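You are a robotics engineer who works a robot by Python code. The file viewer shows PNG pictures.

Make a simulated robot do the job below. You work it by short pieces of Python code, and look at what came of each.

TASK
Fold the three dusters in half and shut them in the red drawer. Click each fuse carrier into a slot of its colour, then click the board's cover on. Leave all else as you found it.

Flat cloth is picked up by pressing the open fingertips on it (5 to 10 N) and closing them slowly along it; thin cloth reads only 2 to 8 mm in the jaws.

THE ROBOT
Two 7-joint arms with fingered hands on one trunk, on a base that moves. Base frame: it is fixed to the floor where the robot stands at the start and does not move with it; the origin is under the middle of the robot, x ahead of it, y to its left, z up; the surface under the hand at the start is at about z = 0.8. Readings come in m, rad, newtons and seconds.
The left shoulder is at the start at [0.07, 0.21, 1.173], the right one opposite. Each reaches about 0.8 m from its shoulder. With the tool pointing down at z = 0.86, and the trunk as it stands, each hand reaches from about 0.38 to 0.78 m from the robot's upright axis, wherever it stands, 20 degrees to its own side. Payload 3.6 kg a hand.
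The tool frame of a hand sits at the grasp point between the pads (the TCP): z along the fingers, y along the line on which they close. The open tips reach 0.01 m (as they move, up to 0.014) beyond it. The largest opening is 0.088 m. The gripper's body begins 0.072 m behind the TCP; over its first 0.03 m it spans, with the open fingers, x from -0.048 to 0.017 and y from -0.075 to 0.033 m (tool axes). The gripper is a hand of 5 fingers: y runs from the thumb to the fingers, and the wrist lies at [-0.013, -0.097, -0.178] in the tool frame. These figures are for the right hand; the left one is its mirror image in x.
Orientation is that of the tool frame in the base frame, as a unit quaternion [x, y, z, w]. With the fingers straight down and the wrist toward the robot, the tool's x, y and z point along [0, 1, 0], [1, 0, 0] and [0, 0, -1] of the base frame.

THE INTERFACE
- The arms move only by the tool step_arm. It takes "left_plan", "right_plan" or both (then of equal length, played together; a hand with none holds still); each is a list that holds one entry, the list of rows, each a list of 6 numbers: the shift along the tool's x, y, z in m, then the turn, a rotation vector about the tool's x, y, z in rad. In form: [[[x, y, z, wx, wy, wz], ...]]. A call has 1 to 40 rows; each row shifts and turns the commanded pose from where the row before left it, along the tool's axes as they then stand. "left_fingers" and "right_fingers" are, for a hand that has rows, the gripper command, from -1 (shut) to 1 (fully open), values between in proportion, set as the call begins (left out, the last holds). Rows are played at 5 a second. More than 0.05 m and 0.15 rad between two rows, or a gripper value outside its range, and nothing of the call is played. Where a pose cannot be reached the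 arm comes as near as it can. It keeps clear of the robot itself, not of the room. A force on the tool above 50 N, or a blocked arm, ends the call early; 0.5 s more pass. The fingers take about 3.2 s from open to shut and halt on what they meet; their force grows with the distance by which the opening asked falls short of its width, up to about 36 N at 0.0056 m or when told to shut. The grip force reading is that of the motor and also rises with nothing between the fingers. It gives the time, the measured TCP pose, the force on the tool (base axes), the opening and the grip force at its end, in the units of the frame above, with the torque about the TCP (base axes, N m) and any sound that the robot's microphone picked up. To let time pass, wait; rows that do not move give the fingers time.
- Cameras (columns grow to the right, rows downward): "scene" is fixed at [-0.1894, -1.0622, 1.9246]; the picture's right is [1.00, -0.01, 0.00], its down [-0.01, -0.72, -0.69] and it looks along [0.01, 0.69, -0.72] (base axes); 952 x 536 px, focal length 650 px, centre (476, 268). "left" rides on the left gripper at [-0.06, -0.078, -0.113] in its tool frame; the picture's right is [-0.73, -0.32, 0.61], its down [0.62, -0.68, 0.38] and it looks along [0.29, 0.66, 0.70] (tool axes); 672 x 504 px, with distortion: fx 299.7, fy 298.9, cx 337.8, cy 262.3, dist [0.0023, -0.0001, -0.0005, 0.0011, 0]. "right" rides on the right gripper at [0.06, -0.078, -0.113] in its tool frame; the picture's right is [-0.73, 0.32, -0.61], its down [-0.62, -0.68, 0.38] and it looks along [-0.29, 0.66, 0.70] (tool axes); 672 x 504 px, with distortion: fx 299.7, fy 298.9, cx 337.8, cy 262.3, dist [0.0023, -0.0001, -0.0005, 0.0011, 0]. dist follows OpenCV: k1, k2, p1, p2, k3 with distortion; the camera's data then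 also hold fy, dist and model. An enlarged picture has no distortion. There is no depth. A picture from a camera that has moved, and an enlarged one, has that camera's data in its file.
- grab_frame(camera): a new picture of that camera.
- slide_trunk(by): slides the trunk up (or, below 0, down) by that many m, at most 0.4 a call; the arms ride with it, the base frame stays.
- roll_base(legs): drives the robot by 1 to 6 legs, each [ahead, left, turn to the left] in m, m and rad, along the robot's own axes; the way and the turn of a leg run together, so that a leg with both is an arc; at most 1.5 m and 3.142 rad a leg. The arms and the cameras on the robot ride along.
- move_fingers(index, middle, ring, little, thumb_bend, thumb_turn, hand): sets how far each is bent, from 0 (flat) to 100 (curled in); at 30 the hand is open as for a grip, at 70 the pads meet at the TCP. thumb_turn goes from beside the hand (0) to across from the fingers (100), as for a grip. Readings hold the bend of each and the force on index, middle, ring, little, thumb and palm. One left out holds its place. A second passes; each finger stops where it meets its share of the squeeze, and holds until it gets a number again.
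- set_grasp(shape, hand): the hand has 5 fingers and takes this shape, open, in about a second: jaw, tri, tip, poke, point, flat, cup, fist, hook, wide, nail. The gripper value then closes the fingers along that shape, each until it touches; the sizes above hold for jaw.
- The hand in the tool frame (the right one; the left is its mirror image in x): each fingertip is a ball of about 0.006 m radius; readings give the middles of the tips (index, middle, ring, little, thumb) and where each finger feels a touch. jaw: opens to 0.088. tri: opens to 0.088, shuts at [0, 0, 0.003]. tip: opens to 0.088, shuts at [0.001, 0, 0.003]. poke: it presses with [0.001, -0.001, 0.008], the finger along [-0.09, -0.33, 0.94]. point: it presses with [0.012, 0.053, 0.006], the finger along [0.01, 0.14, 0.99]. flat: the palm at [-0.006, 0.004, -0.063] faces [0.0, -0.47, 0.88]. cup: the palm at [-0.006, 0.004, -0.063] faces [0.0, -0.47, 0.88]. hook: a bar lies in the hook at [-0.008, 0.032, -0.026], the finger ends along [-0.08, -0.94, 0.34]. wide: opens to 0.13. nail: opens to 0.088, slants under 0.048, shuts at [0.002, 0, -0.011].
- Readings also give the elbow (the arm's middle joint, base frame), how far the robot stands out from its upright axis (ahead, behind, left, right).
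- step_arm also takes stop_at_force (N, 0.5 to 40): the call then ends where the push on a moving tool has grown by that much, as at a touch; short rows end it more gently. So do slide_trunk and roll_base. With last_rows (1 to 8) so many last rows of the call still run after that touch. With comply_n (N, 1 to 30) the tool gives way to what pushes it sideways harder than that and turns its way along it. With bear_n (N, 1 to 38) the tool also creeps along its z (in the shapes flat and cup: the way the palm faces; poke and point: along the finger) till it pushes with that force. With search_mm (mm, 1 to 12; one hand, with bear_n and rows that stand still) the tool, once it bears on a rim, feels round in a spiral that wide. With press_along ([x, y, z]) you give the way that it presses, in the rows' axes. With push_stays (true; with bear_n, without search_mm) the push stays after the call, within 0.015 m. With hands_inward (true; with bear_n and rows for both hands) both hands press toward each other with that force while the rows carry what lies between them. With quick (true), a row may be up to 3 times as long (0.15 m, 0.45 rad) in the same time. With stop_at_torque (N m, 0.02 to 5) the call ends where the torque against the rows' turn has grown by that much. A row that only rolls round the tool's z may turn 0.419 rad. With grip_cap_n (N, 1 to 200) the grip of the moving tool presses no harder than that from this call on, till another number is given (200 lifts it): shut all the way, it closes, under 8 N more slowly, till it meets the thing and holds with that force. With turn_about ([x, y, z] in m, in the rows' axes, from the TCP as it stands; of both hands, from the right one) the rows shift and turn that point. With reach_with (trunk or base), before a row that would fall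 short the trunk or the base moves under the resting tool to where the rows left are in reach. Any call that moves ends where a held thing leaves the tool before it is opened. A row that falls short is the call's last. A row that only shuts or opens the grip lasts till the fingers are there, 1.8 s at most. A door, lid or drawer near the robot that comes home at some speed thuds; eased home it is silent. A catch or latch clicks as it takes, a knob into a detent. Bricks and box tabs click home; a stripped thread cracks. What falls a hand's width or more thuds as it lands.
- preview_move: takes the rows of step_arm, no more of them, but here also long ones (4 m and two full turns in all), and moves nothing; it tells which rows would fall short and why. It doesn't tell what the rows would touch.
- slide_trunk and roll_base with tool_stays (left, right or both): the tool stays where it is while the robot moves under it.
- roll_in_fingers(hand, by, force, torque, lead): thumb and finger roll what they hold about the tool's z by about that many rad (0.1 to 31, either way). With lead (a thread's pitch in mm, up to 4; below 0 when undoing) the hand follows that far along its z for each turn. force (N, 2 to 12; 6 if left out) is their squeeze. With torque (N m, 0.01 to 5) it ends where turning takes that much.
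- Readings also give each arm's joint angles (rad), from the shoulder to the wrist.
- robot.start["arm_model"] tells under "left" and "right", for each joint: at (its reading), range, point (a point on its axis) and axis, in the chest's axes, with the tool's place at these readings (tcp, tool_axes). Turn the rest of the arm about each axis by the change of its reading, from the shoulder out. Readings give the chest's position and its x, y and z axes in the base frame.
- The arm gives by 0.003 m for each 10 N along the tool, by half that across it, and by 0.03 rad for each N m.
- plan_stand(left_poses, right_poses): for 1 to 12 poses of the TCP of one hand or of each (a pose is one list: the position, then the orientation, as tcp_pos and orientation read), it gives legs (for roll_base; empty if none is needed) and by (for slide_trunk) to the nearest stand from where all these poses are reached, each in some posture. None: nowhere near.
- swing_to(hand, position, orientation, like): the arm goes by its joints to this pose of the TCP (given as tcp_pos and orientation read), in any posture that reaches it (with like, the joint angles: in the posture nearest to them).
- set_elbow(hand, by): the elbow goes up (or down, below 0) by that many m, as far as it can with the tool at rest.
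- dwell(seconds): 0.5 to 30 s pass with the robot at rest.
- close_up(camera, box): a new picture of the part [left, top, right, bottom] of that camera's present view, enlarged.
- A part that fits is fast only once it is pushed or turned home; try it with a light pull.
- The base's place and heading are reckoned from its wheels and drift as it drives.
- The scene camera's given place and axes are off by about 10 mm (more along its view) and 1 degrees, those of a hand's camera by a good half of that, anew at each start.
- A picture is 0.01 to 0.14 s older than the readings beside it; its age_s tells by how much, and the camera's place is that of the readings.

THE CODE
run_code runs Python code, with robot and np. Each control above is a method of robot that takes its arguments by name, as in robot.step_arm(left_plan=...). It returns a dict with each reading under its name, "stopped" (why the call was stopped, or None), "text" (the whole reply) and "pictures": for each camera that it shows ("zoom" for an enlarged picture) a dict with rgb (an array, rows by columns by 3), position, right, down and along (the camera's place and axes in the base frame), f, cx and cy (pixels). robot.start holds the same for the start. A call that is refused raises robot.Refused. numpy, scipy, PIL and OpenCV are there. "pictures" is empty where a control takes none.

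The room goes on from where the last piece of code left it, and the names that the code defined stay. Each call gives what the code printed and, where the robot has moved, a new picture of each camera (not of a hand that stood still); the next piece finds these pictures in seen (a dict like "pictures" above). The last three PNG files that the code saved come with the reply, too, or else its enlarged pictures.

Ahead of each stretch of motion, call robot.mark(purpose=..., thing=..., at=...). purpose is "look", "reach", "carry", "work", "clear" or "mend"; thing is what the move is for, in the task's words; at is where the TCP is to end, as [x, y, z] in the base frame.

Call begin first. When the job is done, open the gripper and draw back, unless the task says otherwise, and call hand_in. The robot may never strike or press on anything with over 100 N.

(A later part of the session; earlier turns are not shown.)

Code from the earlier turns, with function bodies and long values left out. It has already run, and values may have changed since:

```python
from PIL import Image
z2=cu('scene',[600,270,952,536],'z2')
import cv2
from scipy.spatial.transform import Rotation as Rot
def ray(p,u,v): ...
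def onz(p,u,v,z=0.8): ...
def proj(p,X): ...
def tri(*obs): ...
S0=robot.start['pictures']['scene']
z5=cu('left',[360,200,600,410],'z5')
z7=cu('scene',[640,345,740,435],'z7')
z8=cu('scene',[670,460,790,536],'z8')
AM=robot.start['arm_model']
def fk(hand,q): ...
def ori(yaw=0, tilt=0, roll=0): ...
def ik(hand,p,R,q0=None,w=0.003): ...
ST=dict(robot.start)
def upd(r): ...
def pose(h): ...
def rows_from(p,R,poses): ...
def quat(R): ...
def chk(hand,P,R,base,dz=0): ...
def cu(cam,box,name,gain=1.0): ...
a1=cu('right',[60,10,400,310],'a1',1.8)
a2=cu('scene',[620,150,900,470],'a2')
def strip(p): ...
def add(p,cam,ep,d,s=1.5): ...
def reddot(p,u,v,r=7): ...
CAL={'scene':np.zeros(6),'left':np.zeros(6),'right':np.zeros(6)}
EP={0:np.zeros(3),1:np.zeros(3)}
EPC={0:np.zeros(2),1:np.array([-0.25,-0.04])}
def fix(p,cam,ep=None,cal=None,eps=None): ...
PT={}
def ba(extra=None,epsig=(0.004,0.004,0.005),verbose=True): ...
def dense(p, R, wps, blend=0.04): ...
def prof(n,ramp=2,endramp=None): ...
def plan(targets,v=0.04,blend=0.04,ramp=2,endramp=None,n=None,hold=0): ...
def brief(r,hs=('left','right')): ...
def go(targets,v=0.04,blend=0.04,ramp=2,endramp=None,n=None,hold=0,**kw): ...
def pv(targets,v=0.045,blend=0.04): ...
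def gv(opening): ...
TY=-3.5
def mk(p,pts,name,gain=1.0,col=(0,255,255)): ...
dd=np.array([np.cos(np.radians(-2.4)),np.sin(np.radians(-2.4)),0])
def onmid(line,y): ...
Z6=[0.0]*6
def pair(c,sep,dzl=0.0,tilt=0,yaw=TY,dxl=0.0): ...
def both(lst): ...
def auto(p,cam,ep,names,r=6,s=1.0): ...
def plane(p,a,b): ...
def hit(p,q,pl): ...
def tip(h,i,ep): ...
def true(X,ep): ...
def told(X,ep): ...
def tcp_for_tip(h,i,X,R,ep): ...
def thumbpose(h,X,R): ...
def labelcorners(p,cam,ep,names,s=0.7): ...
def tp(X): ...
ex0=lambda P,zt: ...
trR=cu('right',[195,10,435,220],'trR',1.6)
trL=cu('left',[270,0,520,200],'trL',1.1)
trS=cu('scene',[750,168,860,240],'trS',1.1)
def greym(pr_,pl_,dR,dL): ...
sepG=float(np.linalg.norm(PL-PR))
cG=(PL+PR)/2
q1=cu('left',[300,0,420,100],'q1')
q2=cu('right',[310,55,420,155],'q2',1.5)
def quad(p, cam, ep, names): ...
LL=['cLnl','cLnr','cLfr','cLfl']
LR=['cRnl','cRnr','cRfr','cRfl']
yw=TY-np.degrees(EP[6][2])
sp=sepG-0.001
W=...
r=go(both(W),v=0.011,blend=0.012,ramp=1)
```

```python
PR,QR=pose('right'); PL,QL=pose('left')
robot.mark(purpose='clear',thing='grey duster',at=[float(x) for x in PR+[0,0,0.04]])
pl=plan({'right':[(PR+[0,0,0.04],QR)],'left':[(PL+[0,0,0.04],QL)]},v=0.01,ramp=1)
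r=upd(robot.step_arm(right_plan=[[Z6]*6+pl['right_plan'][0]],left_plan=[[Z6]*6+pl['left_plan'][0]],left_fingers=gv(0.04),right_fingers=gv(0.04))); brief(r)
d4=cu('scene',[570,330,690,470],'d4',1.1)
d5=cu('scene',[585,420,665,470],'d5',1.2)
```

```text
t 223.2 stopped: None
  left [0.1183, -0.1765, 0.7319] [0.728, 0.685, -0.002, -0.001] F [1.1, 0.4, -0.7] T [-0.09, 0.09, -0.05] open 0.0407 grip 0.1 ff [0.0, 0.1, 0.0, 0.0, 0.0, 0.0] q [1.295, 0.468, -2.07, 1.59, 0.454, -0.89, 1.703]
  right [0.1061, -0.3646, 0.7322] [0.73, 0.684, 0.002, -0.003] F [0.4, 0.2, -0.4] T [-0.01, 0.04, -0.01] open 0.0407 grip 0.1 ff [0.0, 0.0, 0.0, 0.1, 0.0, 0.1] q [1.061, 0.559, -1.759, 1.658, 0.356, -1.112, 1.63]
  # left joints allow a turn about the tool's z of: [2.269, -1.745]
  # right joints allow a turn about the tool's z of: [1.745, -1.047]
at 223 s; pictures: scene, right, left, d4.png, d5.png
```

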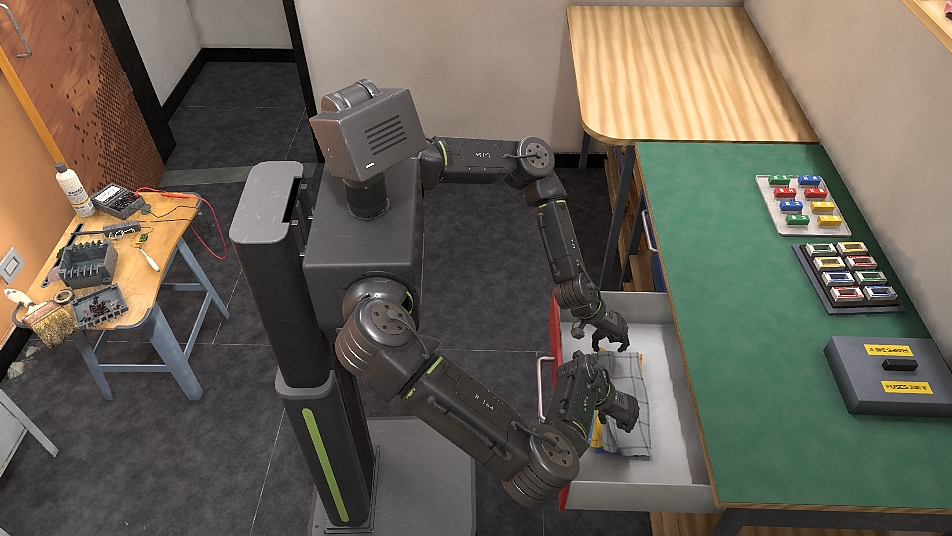

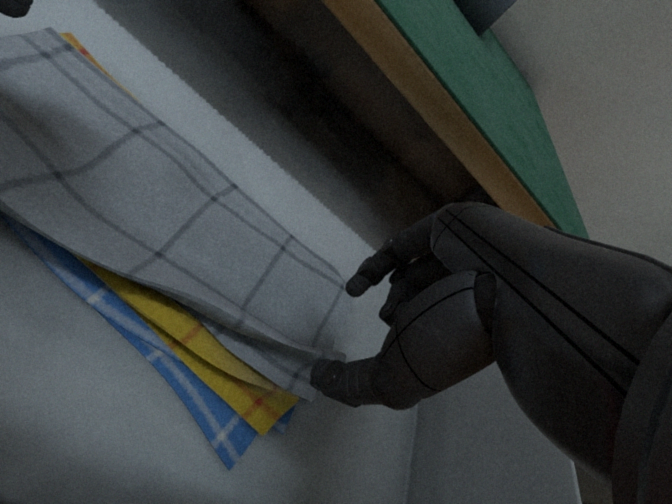

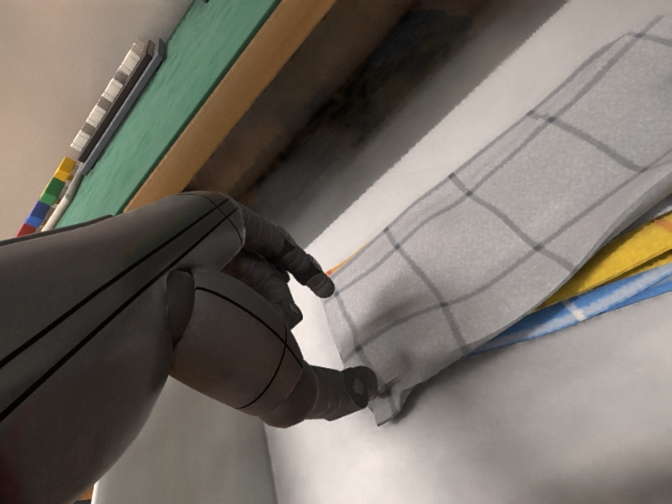

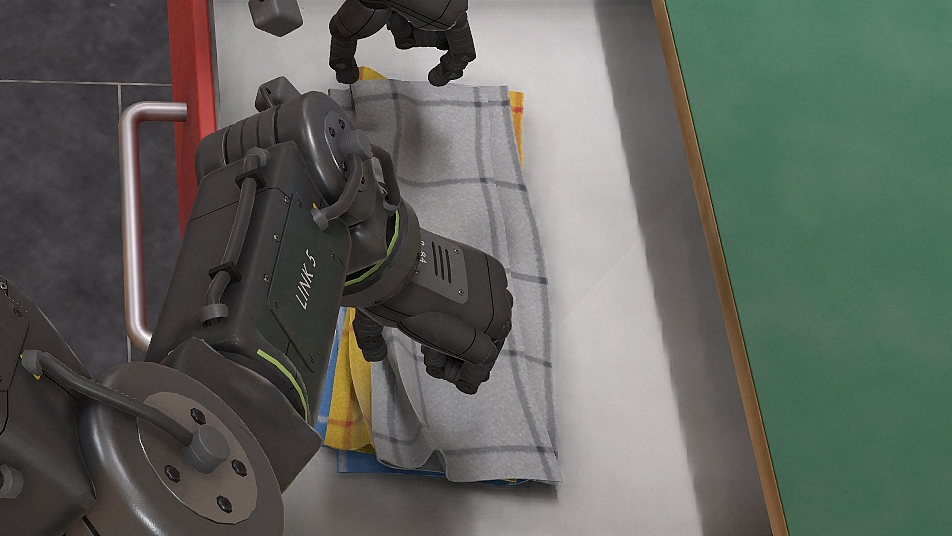

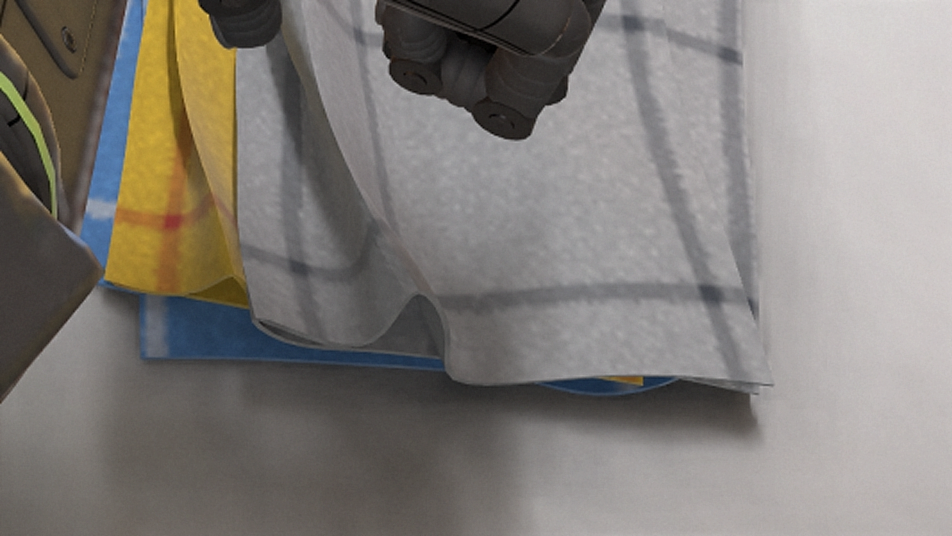

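```python
bdS=cu('scene',[785,238,915,318],'bdS',1.2)
bsS=cu('scene',[590,230,720,536],'bsS',1.5)
TS=fix(trS,'scene'); TR_=fix(trR,'right',5); TL_=fix(trL,'left',5)
# near green carrier, top corners
print(tri((TS,214,55),(TR_,190,93)),tri((TS,224,92),(TR_,236,141),(TL_,178,361)),tri((TS,369,92),(TR_,290,105),(TL_,138,282)),tri((TS,354,56),(TR_,252,66),(TL_,108,316)))
print('blue near',tri((TS,300,247),(TL_,383,126)),tri((TS,311,286),(TL_,432,64)),tri((TS,463,286),(TL_,351,44)),tri((TS,446,249),(TL_,313,91)))
Sx=fix(S0,'scene')
for z in (0.2,0.25,0.3): print(z,[onz(Sx,*q,z).round(3) for q in [(612,420),(600,365),(470,420),(540,468),(560,342)]])
```

```text
(array([0.6195, 0.3206, 0.8348]), [0.0002, 0.0002]) (array([0.6209, 0.3055, 0.8295]), [0.001, 0.0056, 0.0049]) (array([0.669 , 0.299 , 0.8349]), [0.0009, 0.0004, 0.0007]) (array([0.6691, 0.3174, 0.8356]), [0.0003, 0.0005, 0.0004])
blue near (array([0.614 , 0.213 , 0.8334]), [0.001, 0.001]) (array([0.6113, 0.1922, 0.835 ]), [0.0006, 0.0006]) (array([0.6631, 0.1905, 0.8355]), [0.0003, 0.0003]) (array([0.6637, 0.2095, 0.8353]), [0.0004, 0.0004])
0.2 [array([ 0.225, -0.048,  0.2  ]), array([0.219, 0.153, 0.2  ]), array([-0.204, -0.041,  0.2  ]), array([-0.005, -0.2  ,  0.2  ]), array([0.099, 0.248, 0.2  ])]
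0.25 [array([ 0.213, -0.078,  0.25 ]), array([0.207, 0.118, 0.25 ]), array([-0.203, -0.071,  0.25 ]), array([-0.01 , -0.225,  0.25 ]), array([0.091, 0.21 , 0.25 ])]
0.3 [array([ 0.201, -0.107,  0.3  ]), array([0.195, 0.083, 0.3  ]), array([-0.203, -0.101,  0.3  ]), array([-0.016, -0.25 ,  0.3  ]), array([0.082, 0.172, 0.3  ])]
at 223 s; pictures: bdS.png, bsS.png
```

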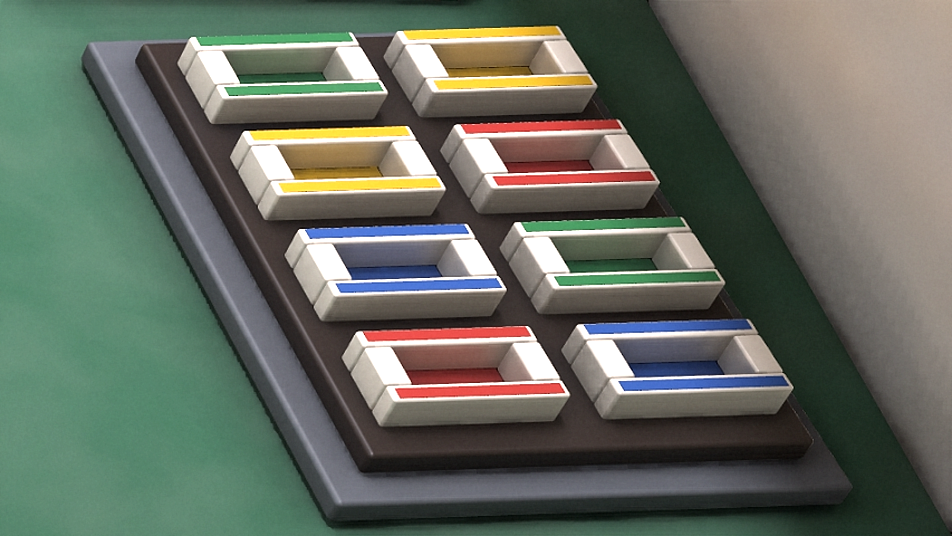

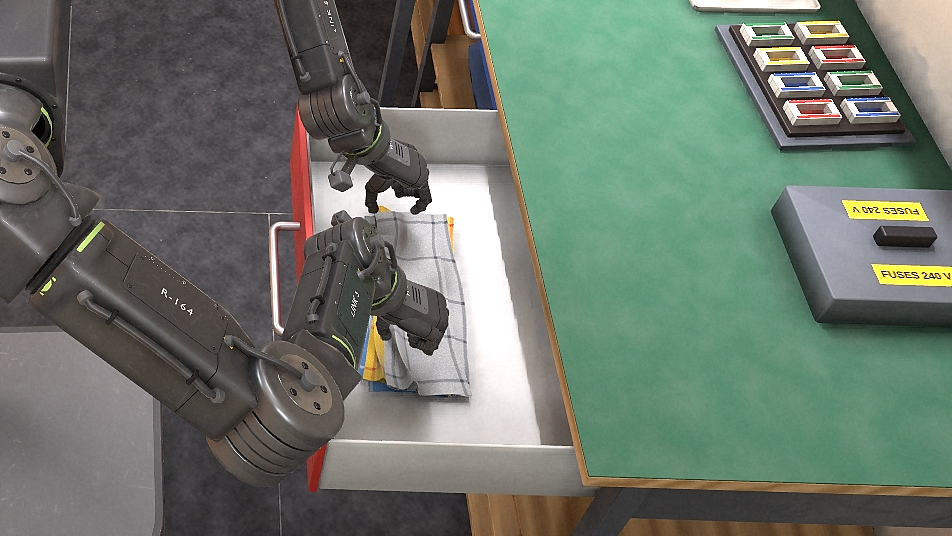

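```python
BS=fix(bdS,'scene'); Z5=fix(z5,'left',0)
print(tri((BS,365,336),(Z5,446,258)),tri((BS,528,332),(Z5,367,181)),tri((BS,397,393),(Z5,492,226)),tri((BS,563,389),(Z5,408,150)))
sl={}
for n,q in dict(gN=(282,64),yF=(490,58),yN=(337,159),rF=(549,152),bN=(394,258),gF=(611,251),rN=(454,362),bF=(676,356)).items():
    sl[n]=onz(BS,q[0]+8,q[1],0.828); print(n,sl[n])
ca={}
for n,q in dict(gN1=(290,73),bF=(514,76),rN=(335,165),rF=(563,168),bN=(381,266),yF1=(614,270),gN2=(429,368),yF2=(668,373)).items():
    ca[n]=onz(TS,*q,0.835); print(n,ca[n])
print('wall',[onz(BS,*q,0.80) for q in [(650,0),(952,530)]],onz(TS,710,0,0.80))
def chk2(hand,P,R,base,dz,q0=None):
    Rz=Rot.from_euler('z',base[2],degrees=True).as_matrix(); c=np.array([base[0],base[1],1.173+dz])
    best=None
    for q_ in ([q0] if q0 is not None else [np.array([1.3,0.4,-1.7,1.2,0.8,-1.0,1.2]),np.array([1.3,0.8,-1.2,0.8,-0.5,-0.8,2.0])]):
        r=ik(hand,Rz.T@(np.array(P)-c),Rz.T@R,q_)
        if best is None or (r[1]+r[2]*.3-0.01*r[3])<(best[1]+best[2]*.3-0.01*best[3]): best=r
    return best+(Rz@fk(hand,best[0])[2][3]+c,)
```

```text
(array([ 0.6242, -0.0972,  0.8403]), [0.0006, 0.0006]) (array([ 0.6811, -0.0948,  0.8384]), [0.0008, 0.0008]) (array([ 0.6252, -0.1226,  0.8399]), [0.0004, 0.0004]) (array([ 0.6819, -0.1208,  0.8387]), [0.0007, 0.0007])
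gN [0.6593 0.0462 0.828 ]
yF [0.7359 0.048  0.828 ]
yN [ 0.6604 -0.0021  0.828 ]
rF [0.7369 0.0001 0.828 ]
bN [ 0.6613 -0.0503  0.828 ]
gF [ 0.7379 -0.0483  0.828 ]
rN [ 0.6622 -0.0988  0.828 ]
bF [ 0.7387 -0.0973  0.828 ]
gN1 [0.6433 0.3091 0.835 ]
bF [0.7237 0.3059 0.835 ]
rN [0.6415 0.2567 0.835 ]
rF [0.7218 0.2536 0.835 ]
bN [0.6385 0.2017 0.835 ]
yF1 [0.7185 0.1981 0.835 ]
gN2 [0.6362 0.1485 0.835 ]
yF2 [0.7163 0.1446 0.835 ]
wall [array([0.8297, 0.1065, 0.8   ]), array([ 0.8173, -0.152 ,  0.8   ])] [0.8446 0.3944 0.8   ]
at 223 s; pictures: none, as the robot has not moved
```

```python
A1=fix(a1,'right',1); Z2=fix(z2,'scene'); A2=fix(a2,'scene')
pl1=plane(Z2,(280,72),(349,533))
print('shelf edge',[hit(A1,q,pl1) for q in [(0,338),(195,505)]])
print('blue thing',[onz(A2,*q,z) for z in (0.3,0.45,0.6) for q in [(448,180),(467,283)]])
print('legs',onz(A2,362,268,0),onz(A2,388,285,0))
R0_=ori(-3,0)
tg=[(0.7237,0.306,0.83),(0.7237,0.306,0.89),(0.636,0.148,0.83),(0.729,-0.107,0.85),(0.729,-0.107,0.89),(0.653,-0.109,0.85),(0.653,0.036,0.85)]
for base in [(0.02,-0.13,0),(0.0,-0.10,-15),(-0.01,-0.08,-20)]:
  for dz in (0,-0.08):
    out=[chk2('left',P,R0_,base,dz) for P in tg]
    print(base,dz,[(round(o[1],3),round(o[3],2),round(o[0][3],2)) for o in out])
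```

```text
shelf edge [array([0.3427, 0.1025, 0.0493]), array([ 0.5041, -0.22  , -0.6565])]
blue thing [array([0.4432, 0.5405, 0.3   ]), array([0.4235, 0.2599, 0.3   ]), array([0.3846, 0.3924, 0.45  ]), array([0.3667, 0.1376, 0.45  ]), array([0.326 , 0.2444, 0.6   ]), array([0.3099, 0.0153, 0.6   ])]
legs [0.3034 0.5533 0.    ] [0.3554 0.5017 0.    ]
(0.02, -0.13, 0) 0 [(np.float64(0.011), np.float64(0.17), np.float64(0.2)), (np.float64(0.001), np.float64(0.24), np.float64(0.27)), (np.float64(0.0), np.float64(0.58), np.float64(1.43)), (np.float64(0.0), np.float64(0.38), np.float64(0.58)), (np.float64(0.0), np.float64(0.45), np.float64(0.7)), (np.float64(0.0), np.float64(0.41), np.float64(1.24)), (np.float64(0.0), np.float64(0.48), np.float64(1.42))]
(0.02, -0.13, 0) -0.08 [(np.float64(0.0), np.float64(0.36), np.float64(0.39)), (np.float64(0.0), np.float64(0.45), np.float64(0.53)), (np.float64(0.0), np.float64(0.5), np.float64(1.55)), (np.float64(0.0), np.float64(0.43), np.float64(0.78)), (np.float64(0.0), np.float64(0.4), np.float64(0.81)), (np.float64(0.0), np.float64(0.38), np.float64(1.34)), (np.float64(0.0), np.float64(0.43), np.float64(1.51))]
(0.0, -0.1, -15) 0 [(np.float64(0.0), np.float64(0.64), np.float64(0.67)), (np.float64(0.0), np.float64(0.6), np.float64(0.84)), (np.float64(0.0), np.float64(0.59), np.float64(1.6)), (np.float64(0.0), np.float64(0.47), np.float64(0.92)), (np.float64(0.0), np.float64(0.43), np.float64(1.0)), (np.float64(0.0), np.float64(0.37), np.float64(1.41)), (np.float64(0.0), np.float64(0.45), np.float64(1.58))]
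(0.0, -0.1, -15) -0.08 [(np.float64(0.0), np.float64(0.58), np.float64(0.87)), (np.float64(0.0), np.float64(0.49), np.float64(0.93)), (np.float64(0.0), np.float64(0.48), np.float64(1.71)), (np.float64(0.0), np.float64(0.4), np.float64(1.05)), (np.float64(0.0), np.float64(0.38), np.float64(1.08)), (np.float64(0.0), np.float64(0.34), np.float64(1.5)), (np.float64(0.0), np.float64(0.37), np.float64(1.68))]
(-0.01, -0.08, -20) 0 [(np.float64(0.0), np.float64(0.69), np.float64(0.78)), (np.float64(0.0), np.float64(0.62), np.float64(0.93)), (np.float64(0.0), np.float64(0.6), np.float64(1.64)), (np.float64(0.0), np.float64(0.46), np.float64(0.94)), (np.float64(0.0), np.float64(0.43), np.float64(1.02)), (np.float64(0.0), np.float64(0.36), np.float64(1.42)), (np.float64(0.0), np.float64(0.44), np.float64(1.61))]
(-0.01, -0.08, -20) -0.08 [(np.float64(0.0), np.float64(0.59), np.float64(0.96)), (np.float64(0.0), np.float64(0.49), np.float64(1.01)), (np.float64(0.0), np.float64(0.47), np.float64(1.75)), (np.float64(0.0), np.float64(0.39), np.float64(1.07)), (np.float64(0.0), np.float64(0.36), np.float64(1.1)), (np.float64(0.0), np.float64(0.32), np.float64(1.51)), (np.float64(0.0), np.float64(0.35), np.float64(1.7))]
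at 223 s; pictures: none, as the robot has not moved
```

```python
PR,QR=pose('right'); PL,QL=pose('left'); bx,by,bh=ST['robot x, y, heading']
sh=np.array([-0.255-bx,-0.15-by,0]); print(sh)
Rp=ori(TY,55)
pre=told([-0.05,-0.39,0.69],6)
wR=[(np.array([0.085,-0.385,0.83]),ori(TY,10)),(np.array([-0.07,-0.45,0.835]),ori(TY,35)),(pre-sh,Rp)]
wL=[(PL+[0,0,0.11],QL),(np.array([bx+0.55,by+0.25,0.93]),ori(10,0))]
pl=plan({'right':wR,'left':wL},0.036,0.05)
ext=rows_from(pre-sh,Rp,[(pre-sh+dd*t,Rp) for t in np.linspace(0.045,0.345,8)])
r=robot.preview_move(right_plan=[pl['right_plan'][0]+ext],left_plan=[pl['left_plan'][0]+[Z6]*8]); print(len(pl['right_plan'][0]),r['text'])
```

```text
[0.1598 0.1264 0.    ]
16 every row is in reach
left fingertips at the last pose, as now bent (base frame): [[0.16, -0.022, 0.927], [0.13, -0.02, 0.969], [0.125, -0.006, 0.977], [0.122, 0.003, 0.982], [0.108, -0.031, 0.927]]
right fingertips at the last pose, as now bent (base frame): [[0.156, -0.531, 0.709], [0.103, -0.534, 0.711], [0.095, -0.548, 0.713], [0.09, -0.557, 0.715], [0.124, -0.529, 0.667]]
at 223 s; pictures: scene
```

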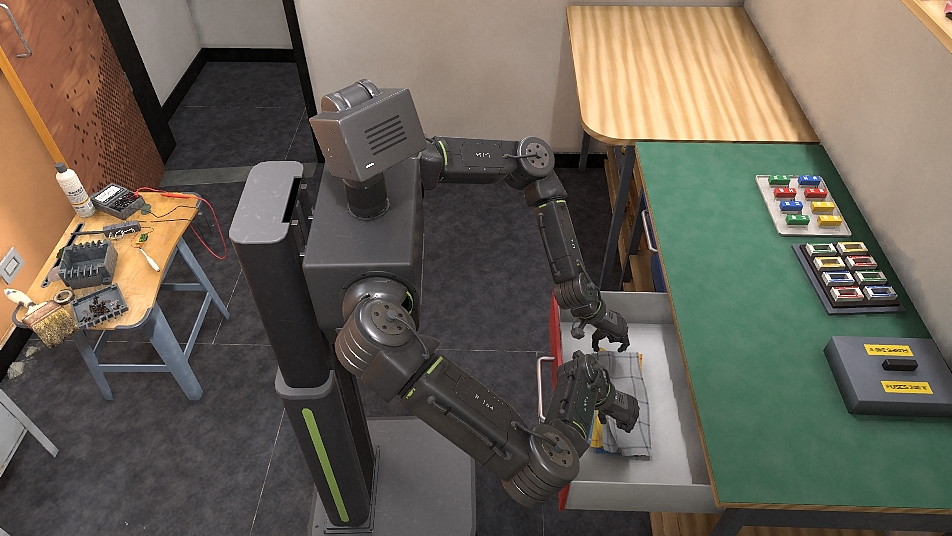

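```python
robot.mark(purpose='reach',thing='red drawer',at=[float(x) for x in pre])
r=upd(robot.step_arm(**pl,right_fingers=-1)); brief(r)
c_=np.cos(bh); s_=np.sin(bh)
r=upd(robot.roll_base(legs=[[float(c_*sh[0]+s_*sh[1]),float(-s_*sh[0]+c_*sh[1]),float(-bh)]])); brief(r); print(r['robot x, y, heading'])
EP[7]=EP[6].copy(); EPC[7]=np.array(r['robot x, y, heading'][:2])
d4=cu('scene',[570,330,690,470],'d4',1.1)
```

```text
t 228.8 stopped: None
  left [0.1348, -0.026, 0.9305] [0.643, 0.765, 0.0, 0.0] F [0.6, -0.2, -0.4] T [0.0, 0.01, 0.01] open 0.0407 grip 0.0 ff [0.1, 0.0, 0.1, 0.0, 0.0, 0.1] q [1.766, 0.948, -2.03, 1.934, 0.895, -1.044, 1.403]
  right [-0.2067, -0.5158, 0.691] [0.646, 0.609, 0.315, 0.335] F [0.0, -0.5, 2.9] T [0.02, 0.4, 0.09] open 0.0 grip 3.0 ff [0.0, 0.0, 0.0, 0.0, 0.1, 0.1] q [-0.759, 0.576, -0.597, 1.559, -2.199, -1.243, 2.595]
  # left joints allow a turn about the tool's z of: [0.698, -1.571]
  # right joints allow a turn about the tool's z of: [0.873, -2.793]
t 230.9 stopped: None
  left [0.2983, 0.0925, 0.9297] [0.65, 0.76, -0.001, -0.001] F [0.9, 0.5, -0.2] T [-0.1, 0.09, -0.02] open 0.0407 grip 0.1 ff [0.0, 0.0, 0.0, 0.0, 0.1, 0.1] q [1.766, 0.948, -2.032, 1.932, 0.895, -1.044, 1.403]
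  right [-0.0508, -0.3918, 0.6905] [0.65, 0.604, 0.312, 0.34] F [-0.7, -0.7, 2.9] T [0.0, 0.4, 0.1] open 0.0 grip 3.2 ff [0.0, 0.1, 0.1, 0.0, 0.1, 0.0] q [-0.754, 0.574, -0.599, 1.553, -2.203, -1.246, 2.595]
[-0.2529, -0.1433, 0.002]
at 231 s; pictures: scene, right, left, d4.png
```

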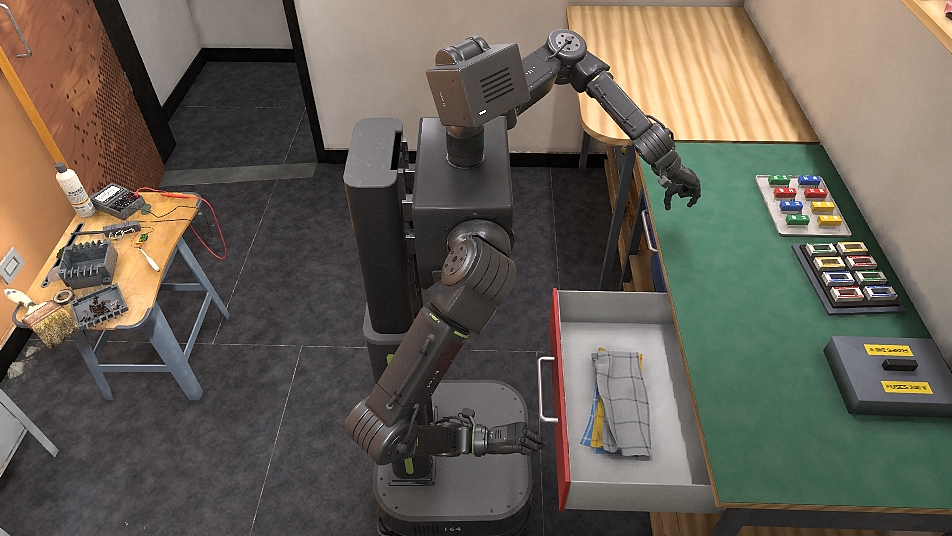

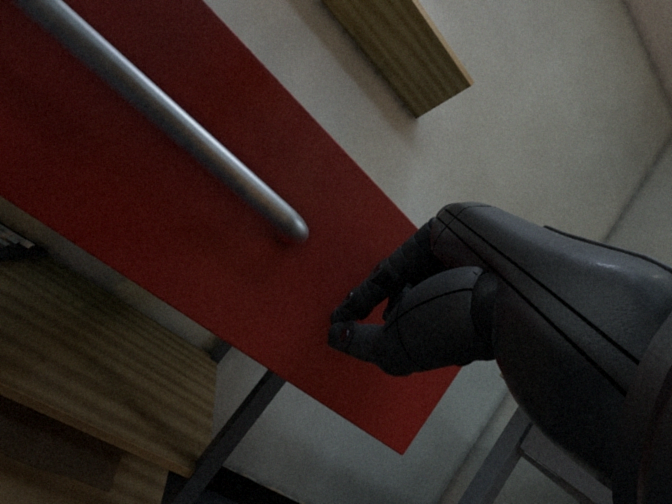

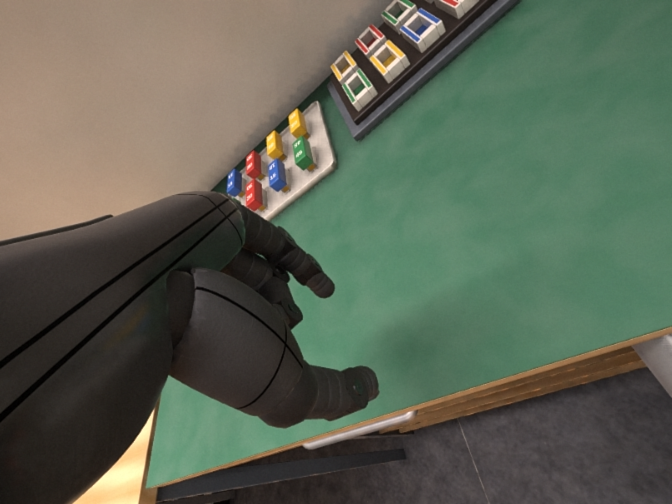

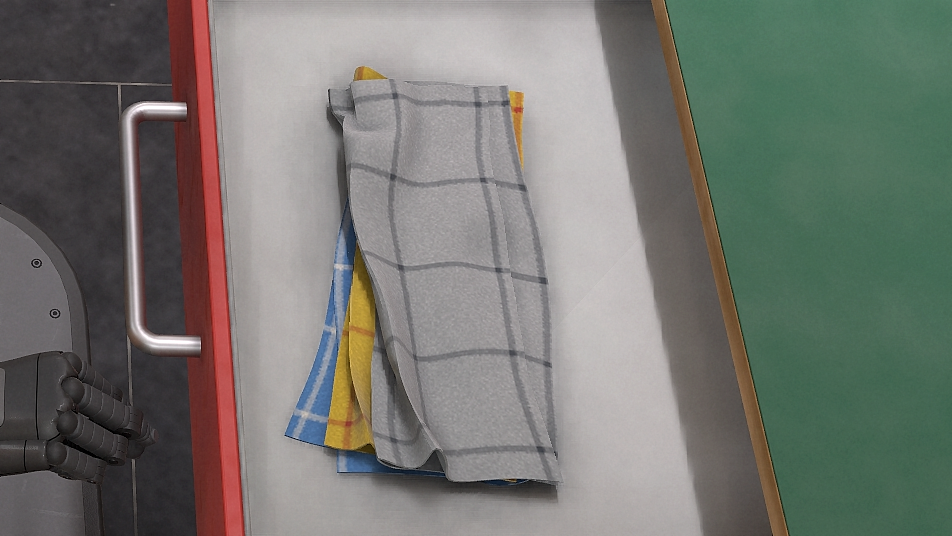

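```python
PR,QR=pose('right')
robot.mark(purpose='work',thing='red drawer',at=[float(x) for x in PR+0.336*dd])
r=go({'right':[(PR+0.305*dd,QR)]},v=0.02,ramp=6,endramp=2)
PR,QR=pose('right')
r=go({'right':[(PR+0.048*dd,QR)]},v=0.004,ramp=0,stop_at_force=12)
```

```text
t 235.4 stopped: None
  right [0.2503, -0.4045, 0.6901] [0.649, 0.606, 0.311, 0.339] F [-9.8, -2.0, 2.0] T [0.0, 0.37, 0.19] open 0.0076 grip 3.0 ff [11.3, 0.0, 0.0, 0.0, 0.1, 0.0] q [-0.051, 0.452, -0.546, 1.258, -2.014, -0.73, 2.555]
  # right joints allow a turn about the tool's z of: [1.745, -4.538]
t 238.6 stopped: None
  right [0.2962, -0.4068, 0.6903] [0.649, 0.606, 0.312, 0.339] F [-15.3, -2.1, 4.6] T [0.02, 0.39, 0.14] open 0.0072 grip 11.0 ff [15.5, 0.1, 0.0, 0.0, 0.1, 0.0] q [0.105, 0.417, -0.592, 1.094, -2.025, -0.707, 2.616]
  # right joints allow a turn about the tool's z of: [1.745, -2.443]
  # heard: thud
at 239 s; pictures: scene, right
```

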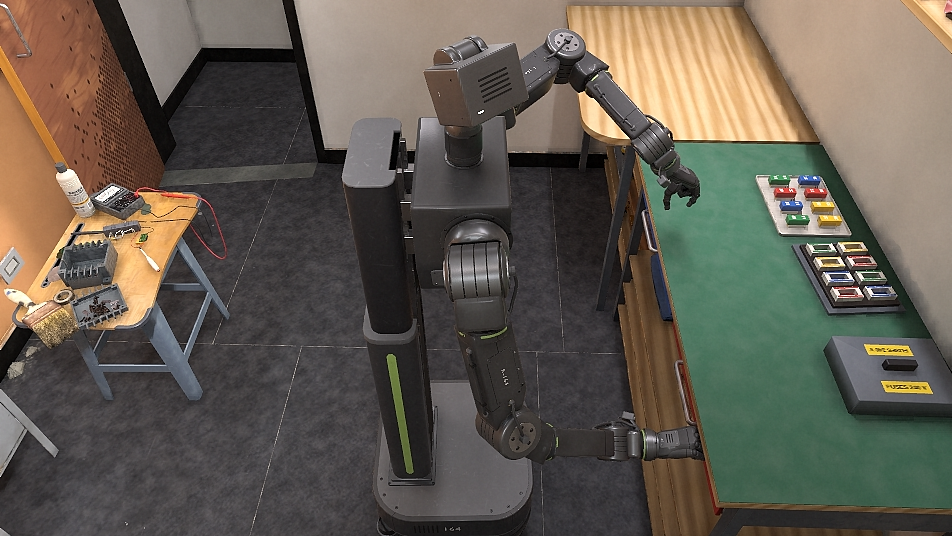

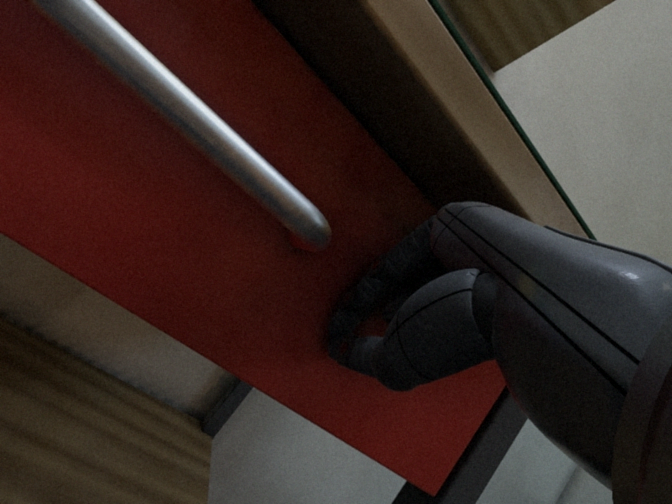

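```python
n7=cu('scene',[640,345,740,435],'n7'); n8=cu('scene',[670,460,790,536],'n8')
Image.fromarray(np.vstack([np.hstack([z8['rgb'][200:450,250:550],n8['rgb'][200:450,250:550]]),np.hstack([z7['rgb'][50:300,300:600],n7['rgb'][50:300,300:600]])])).save('cmp.png')
```

```text
at 239 s; pictures: n7.png, n8.png, cmp.png
```

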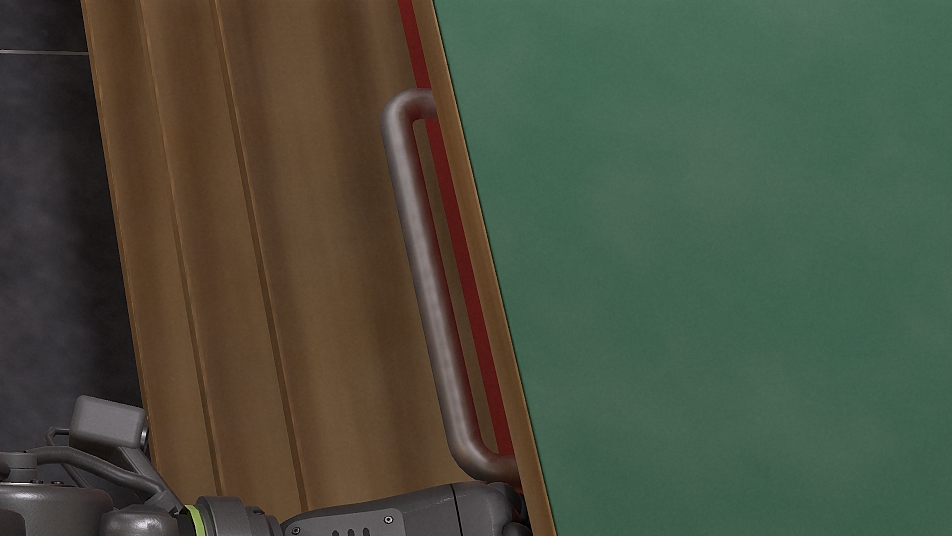

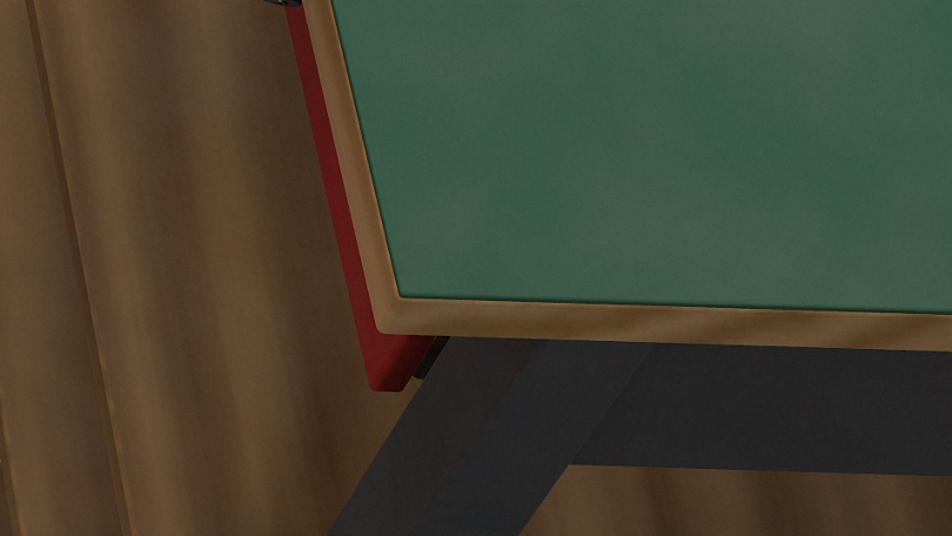

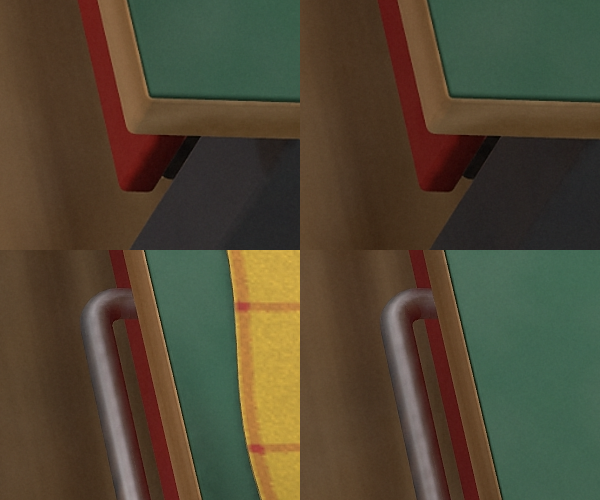

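```python
np.set_printoptions(precision=4,suppress=True,linewidth=160)
print({k:np.round(v,4).tolist() for k,v in PT.items()})
print(EP,EPC,CAL)
print(ca)
print(dd)
```

```text
{'Bfl': [0.5587, 0.0906, 0.8043], 'Bfr': [0.5403, -0.1759, 0.8047], 'Bnl': [0.308, 0.1096, 0.8043], 'Bnr': [0.2905, -0.1569, 0.8044], 'Dl': [0.3136, -0.0393, 0.6428], 'Dr': [0.2909, -0.5302, 0.6428], 'Gfl': [0.5721, 0.4012, 0.8038], 'Gfr': [0.5555, 0.1331, 0.8043], 'Gnl': [0.3235, 0.4179, 0.8043], 'Gnr': [0.3058, 0.1538, 0.8043], 'Hl': [0.2743, -0.2047, 0.7123], 'Hr': [0.2637, -0.3612, 0.7123], 'Pnl': [0.5997, 0.0712, 0.8128], 'Pnr': [0.6051, -0.1475, 0.8129], 'Yfl': [0.5439, -0.218, 0.8051], 'Yfr': [0.5271, -0.4859, 0.8044], 'Ynl': [0.2912, -0.1983, 0.8042], 'Ynr': [0.2737, -0.4662, 0.8043], 'y00': [0.2938, -0.2112, 0.8043], 'y01': [0.2886, -0.2714, 0.8044], 'y02': [0.278, -0.331, 0.8046], 'y03': [0.279, -0.3905, 0.8045], 'y04': [0.2776, -0.4495, 0.8046], 'y10': [0.3552, -0.2118, 0.8045], 'y11': [0.3474, -0.2704, 0.8039], 'y12': [0.3389, -0.3292, 0.8038], 'y13': [0.3391, -0.3885, 0.8042], 'y20': [0.4163, -0.214, 0.8045], 'y21': [0.4059, -0.2741, 0.8038], 'y22': [0.3995, -0.3346, 0.804], 'y23': [0.3987, -0.3956, 0.804], 'y31': [0.4646, -0.284, 0.804], 'y32': [0.4605, -0.3434, 0.8044], 'b10': [0.3697, 0.0976, 0.8043], 'b11': [0.3633, 0.0388, 0.804], 'b12': [0.3534, -0.0199, 0.8049], 'b13': [0.3547, -0.0792, 0.8042], 'b14': [0.3518, -0.1397, 0.8043], 'b20': [0.4306, 0.0936, 0.8043], 'b21': [0.4203, 0.0352, 0.8043], 'b22': [0.4139, -0.0252, 0.8045], 'b23': [0.4135, -0.0869, 0.8043], 'b24': [0.412, -0.147, 0.8045], 'b31': [0.4785, 0.0254, 0.8047], 'b32': [0.4751, -0.0339, 0.8045], 'b33': [0.4707, -0.0922, 0.805], 'y14': [0.3368, -0.4485, 0.8043], 'y24': [0.3965, -0.4566, 0.8043], 'y33': [0.457, -0.4025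, 0.8044], 'y34': [0.4574, -0.4618, 0.8044], 'cLfl': [0.7055, -0.2707, 0.8539], 'cLfr': [0.7044, -0.2966, 0.8536], 'cLnl': [0.6157, -0.266, 0.8535], 'cLnr': [0.6138, -0.2918, 0.8539], 'cRfl': [0.7004, -0.361, 0.8539], 'cRfr': [0.6992, -0.3865, 0.8538], 'cRnl': [0.6105, -0.3557, 0.8539], 'cRnr': [0.6089, -0.3816, 0.8539], 'g10': [0.3836, 0.4061, 0.8043], 'g11': [0.3768, 0.3481, 0.8043], 'g12': [0.3676, 0.2893, 0.8039], 'g13': [0.368, 0.2293, 0.8043], 'g14': [0.366, 0.1689, 0.8043], 'g20': [0.4463, 0.4036, 0.8043], 'g21': [0.4344, 0.3442, 0.8041], 'g22': [0.429, 0.2837, 0.8039], 'g23': [0.428, 0.2229, 0.8038], 'g24': [0.4256, 0.162, 0.8043], 'g31': [0.493, 0.3337, 0.8042], 'g32': [0.4902, 0.2747, 0.8044], 'g33': [0.4862, 0.2163, 0.8042], 'g34': [0.4865, 0.1572, 0.8044]}
{0: array([0., 0., 0.]), 1: array([-0.0002, -0.0002, -0.002 ]), 2: array([-0.0036, -0.0003, -0.004 ]), 3: array([-0.0041,  0.0004, -0.0041]), 4: array([-0.0019, -0.0017, -0.0012]), 5: array([-0.0013,  0.0015, -0.0003]), 6: array([-0.0023, -0.0005, -0.0012]), 7: array([-0.0023, -0.0005, -0.0012])} {0: array([0., 0.]), 1: array([-0.25, -0.04]), 2: array([-0.41, -0.27]), 3: array([-0.255, -0.337]), 4: array([-0.4155, -0.2779]), 5: array([-0.2271,  0.2765]), 6: array([-0.4148, -0.2763]), 7: array([-0.2529, -0.1433])} {'scene': array([-0.0059,  0.0008, -0.0156, -0.0001,  0.0016,  0.0056]), 'left': array([ 0.0027, -0.0052,  0.0072, -0.0014, -0.0063,  0.0021]), 'right': array([-0.0009, -0.0009, -0.0057,  0.002 ,  0.0128,  0.0022])}
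{'gN1': array([0.6433, 0.3091, 0.835 ]), 'bF': array([0.7237, 0.3059, 0.835 ]), 'rN': array([0.6415, 0.2567, 0.835 ]), 'rF': array([0.7218, 0.2536, 0.835 ]), 'bN': array([0.6385, 0.2017, 0.835 ]), 'yF1': array([0.7185, 0.1981, 0.835 ]), 'gN2': array([0.6362, 0.1485, 0.835 ]), 'yF2': array([0.7163, 0.1446, 0.835 ])}
[ 0.9991 -0.0419  0.    ]
at 239 s; pictures: none, as the robot has not moved
```

```python
S=robot.grab_frame(camera='scene')['pictures']['scene']
Image.fromarray(S['rgb']).save('S.png')
q=fix(S,'scene')
for X in [(0.69,-0.035,0.83),(0.68,0.23,0.83),(0.657,-0.326,0.85)]: print(proj(q,X))
c=proj(q,(0.69,-0.035,0.83)); 
bdS2=cu('scene',[int(c[0]-80),int(c[1]-45),int(c[0]+80),int(c[1]+45)],'bdS2',1.3)
c=proj(q,(0.657,-0.326,0.85)); 
cvS2=cu('scene',[int(c[0]-100),int(c[1]-56),int(c[0]+100),int(c[1]+56)],'cvS2',1.3)
```

```text
[848.8725 271.0021]
[803.5046 197.9774]
[896.2406 369.1356]
Traceback (most recent call last):
  File "code97", line 8, in <module>
    cvS2=cu('scene',[int(c[0]-100),int(c[1]-56),int(c[0]+100),int(c[1]+56)],'cvS2',1.3)
  File "code8", line 4, in cu
    r=robot.close_up(camera=cam,box=box)
Refused: 996 is not a number from 0 to 952
at 239 s; pictures: S.png, bdS2.png
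```

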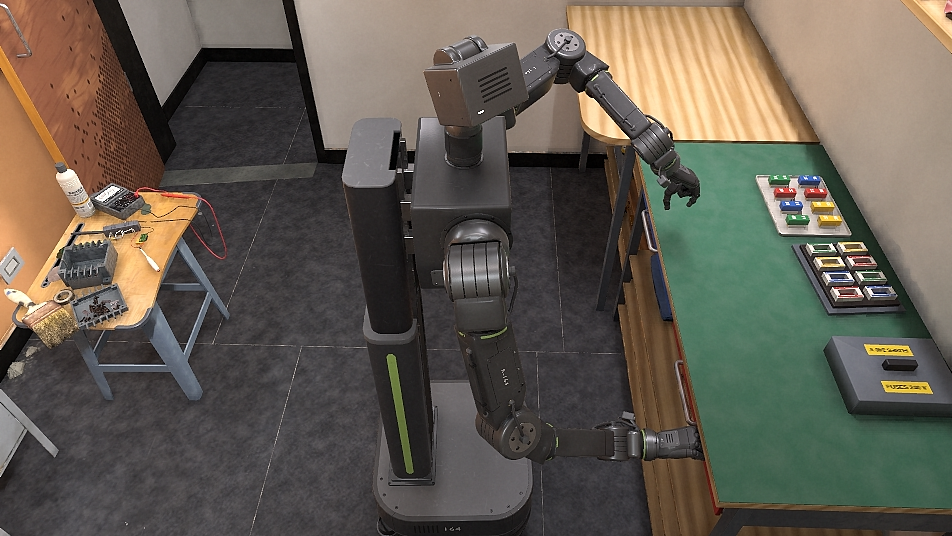

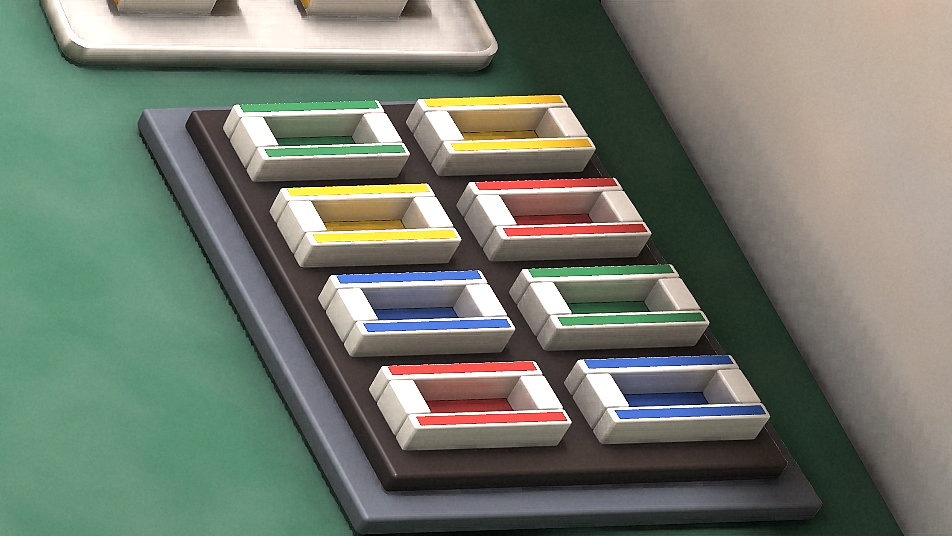

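```python
print(np.array(AM['left']['range']), np.array(AM['right']['range']))
pts=[(0.7237,0.306,0.826),(0.7237,0.306,0.89),(0.643,0.309,0.826),(0.716,0.145,0.826),(0.729,-0.107,0.85),(0.729,-0.107,0.90),(0.653,-0.109,0.85),(0.726,0.038,0.85),(0.65,0.036,0.85)]
q0=np.array(ST['left_joint angles'])
for base,dz in [((0,-0.10,-15),0),((0,-0.05,-10),0),((0.0,-0.08,-10),0),((0.02,-0.10,0),0),((0.03,-0.12,0),0),((0.02,-0.10,-8),0),((0.02,-0.10,0),-0.05)]:
    out=[]
    for P in pts:
        r=chk2('left',P,ori(0,0),base,dz,q0=np.array([1.3,0.4,-1.7,1.2,0.8,-1.0,1.2]))
        out.append((round(r[1]*1000,1),round(r[3],2),round(r[0][3],2)))
    print(base,dz,out)
q=fix(S,'scene')
# base outline at floor level / shelf front
im=Image.fromarray(S['rgb']).crop((340,330,760,536)).resize((1260,618),Image.LANCZOS); im.save('b.png')
trS2=cu('scene',[724,153,884,243],'trS2',1.2)
```

```text
[[-1.1519  2.9671]
 [-0.4014  2.5656]
 [-2.5656  2.5656]
 [ 0.0349  2.5133]
 [-2.8623  2.8623]
 [-1.4137  1.4137]
 [-3.002   3.002 ]] [[-1.1519  2.9671]
 [-0.4014  2.5656]
 [-2.5656  2.5656]
 [ 0.0349  2.5133]
 [-2.8623  2.8623]
 [-1.4137  1.4137]
 [-3.002   3.002 ]]
(0, -0.1, -15) 0 [(np.float64(0.0), np.float64(0.66), np.float64(0.69)), (np.float64(0.0), np.float64(0.61), np.float64(0.87)), (np.float64(0.0), np.float64(0.78), np.float64(1.28)), (np.float64(0.0), np.float64(0.62), np.float64(1.16)), (np.float64(0.0), np.float64(0.45), np.float64(0.91)), (np.float64(0.0), np.float64(0.41), np.float64(1.01)), (np.float64(0.0), np.float64(0.35), np.float64(1.4)), (np.float64(0.0), np.float64(0.51), np.float64(1.17)), (np.float64(0.0), np.float64(0.42), np.float64(1.6))]
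(0, -0.05, -10) 0 [(np.float64(0.0), np.float64(0.68), np.float64(0.77)), (np.float64(0.0), np.float64(0.59), np.float64(0.93)), (np.float64(0.0), np.float64(0.69), np.float64(1.34)), (np.float64(0.0), np.float64(0.58), np.float64(1.08)), (np.float64(0.3), np.float64(0.32), np.float64(0.35)), (np.float64(0.0), np.float64(0.42), np.float64(0.59)), (np.float64(0.0), np.float64(0.36), np.float64(1.14)), (np.float64(0.0), np.float64(0.5), np.float64(0.99)), (np.float64(0.0), np.float64(0.4), np.float64(1.47))]
(0.0, -0.08, -10) 0 [(np.float64(0.0), np.float64(0.6), np.float64(0.64)), (np.float64(0.0), np.float64(0.6), np.float64(0.83)), (np.float64(0.0), np.float64(0.72), np.float64(1.27)), (np.float64(0.0), np.float64(0.6), np.float64(1.07)), (np.float64(0.0), np.float64(0.49), np.float64(0.61)), (np.float64(0.0), np.float64(0.42), np.float64(0.75)), (np.float64(0.0), np.float64(0.36), np.float64(1.24)), (np.float64(0.0), np.float64(0.51), np.float64(1.03)), (np.float64(0.0), np.float64(0.42), np.float64(1.5))]
(0.02, -0.1, 0) 0 [(np.float64(1.1), np.float64(0.21), np.float64(0.25)), (np.float64(0.0), np.float64(0.58), np.float64(0.62)), (np.float64(0.0), np.float64(0.68), np.float64(1.16)), (np.float64(0.0), np.float64(0.61), np.float64(0.94)), (np.float64(0.5), np.float64(0.2), np.float64(0.32)), (np.float64(0.1), np.float64(0.32), np.float64(0.57)), (np.float64(0.0), np.float64(0.38), np.float64(1.15)), (np.float64(0.0), np.float64(0.53), np.float64(0.9)), (np.float64(0.0), np.float64(0.44), np.float64(1.42))]
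(0.03, -0.12, 0) 0 [(np.float64(0.4), np.float64(0.27), np.float64(0.31)), (np.float64(0.0), np.float64(0.58), np.float64(0.65)), (np.float64(0.0), np.float64(0.69), np.float64(1.16)), (np.float64(0.0), np.float64(0.61), np.float64(1.0)), (np.float64(0.0), np.float64(0.4), np.float64(0.66)), (np.float64(0.0), np.float64(0.43), np.float64(0.79)), (np.float64(0.0), np.float64(0.37), np.float64(1.27)), (np.float64(0.0), np.float64(0.52), np.float64(1.0)), (np.float64(0.0), np.float64(0.44), np.float64(1.48))]
(0.02, -0.1, -8) 0 [(np.float64(0.0), np.float64(0.67), np.float64(0.72)), (np.float64(0.0), np.float64(0.6), np.float64(0.89)), (np.float64(0.0), np.float64(0.73), np.float64(1.29)), (np.float64(0.0), np.float64(0.6), np.float64(1.15)), (np.float64(0.0), np.float64(0.45), np.float64(0.83)), (np.float64(0.0), np.float64(0.41), np.float64(0.94)), (np.float64(0.0), np.float64(0.35), np.float64(1.35)), (np.float64(0.0), np.float64(0.5), np.float64(1.14)), (np.float64(0.0), np.float64(0.41), np.float64(1.58))]
(0.02, -0.1, 0) -0.05 [(np.float64(0.0), np.float64(0.54), np.float64(0.58)), (np.float64(0.0), np.float64(0.52), np.float64(0.72)), (np.float64(0.0), np.float64(0.61), np.float64(1.26)), (np.float64(0.0), np.float64(0.55), np.float64(1.05)), (np.float64(0.1), np.float64(0.32), np.float64(0.57)), (np.float64(0.0), np.float64(0.36), np.float64(0.67)), (np.float64(0.0), np.float64(0.36), np.float64(1.23)), (np.float64(0.0), np.float64(0.48), np.float64(0.99)), (np.float64(0.0), np.float64(0.41), np.float64(1.49))]
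at 239 s; pictures: b.png, trS2.png
```

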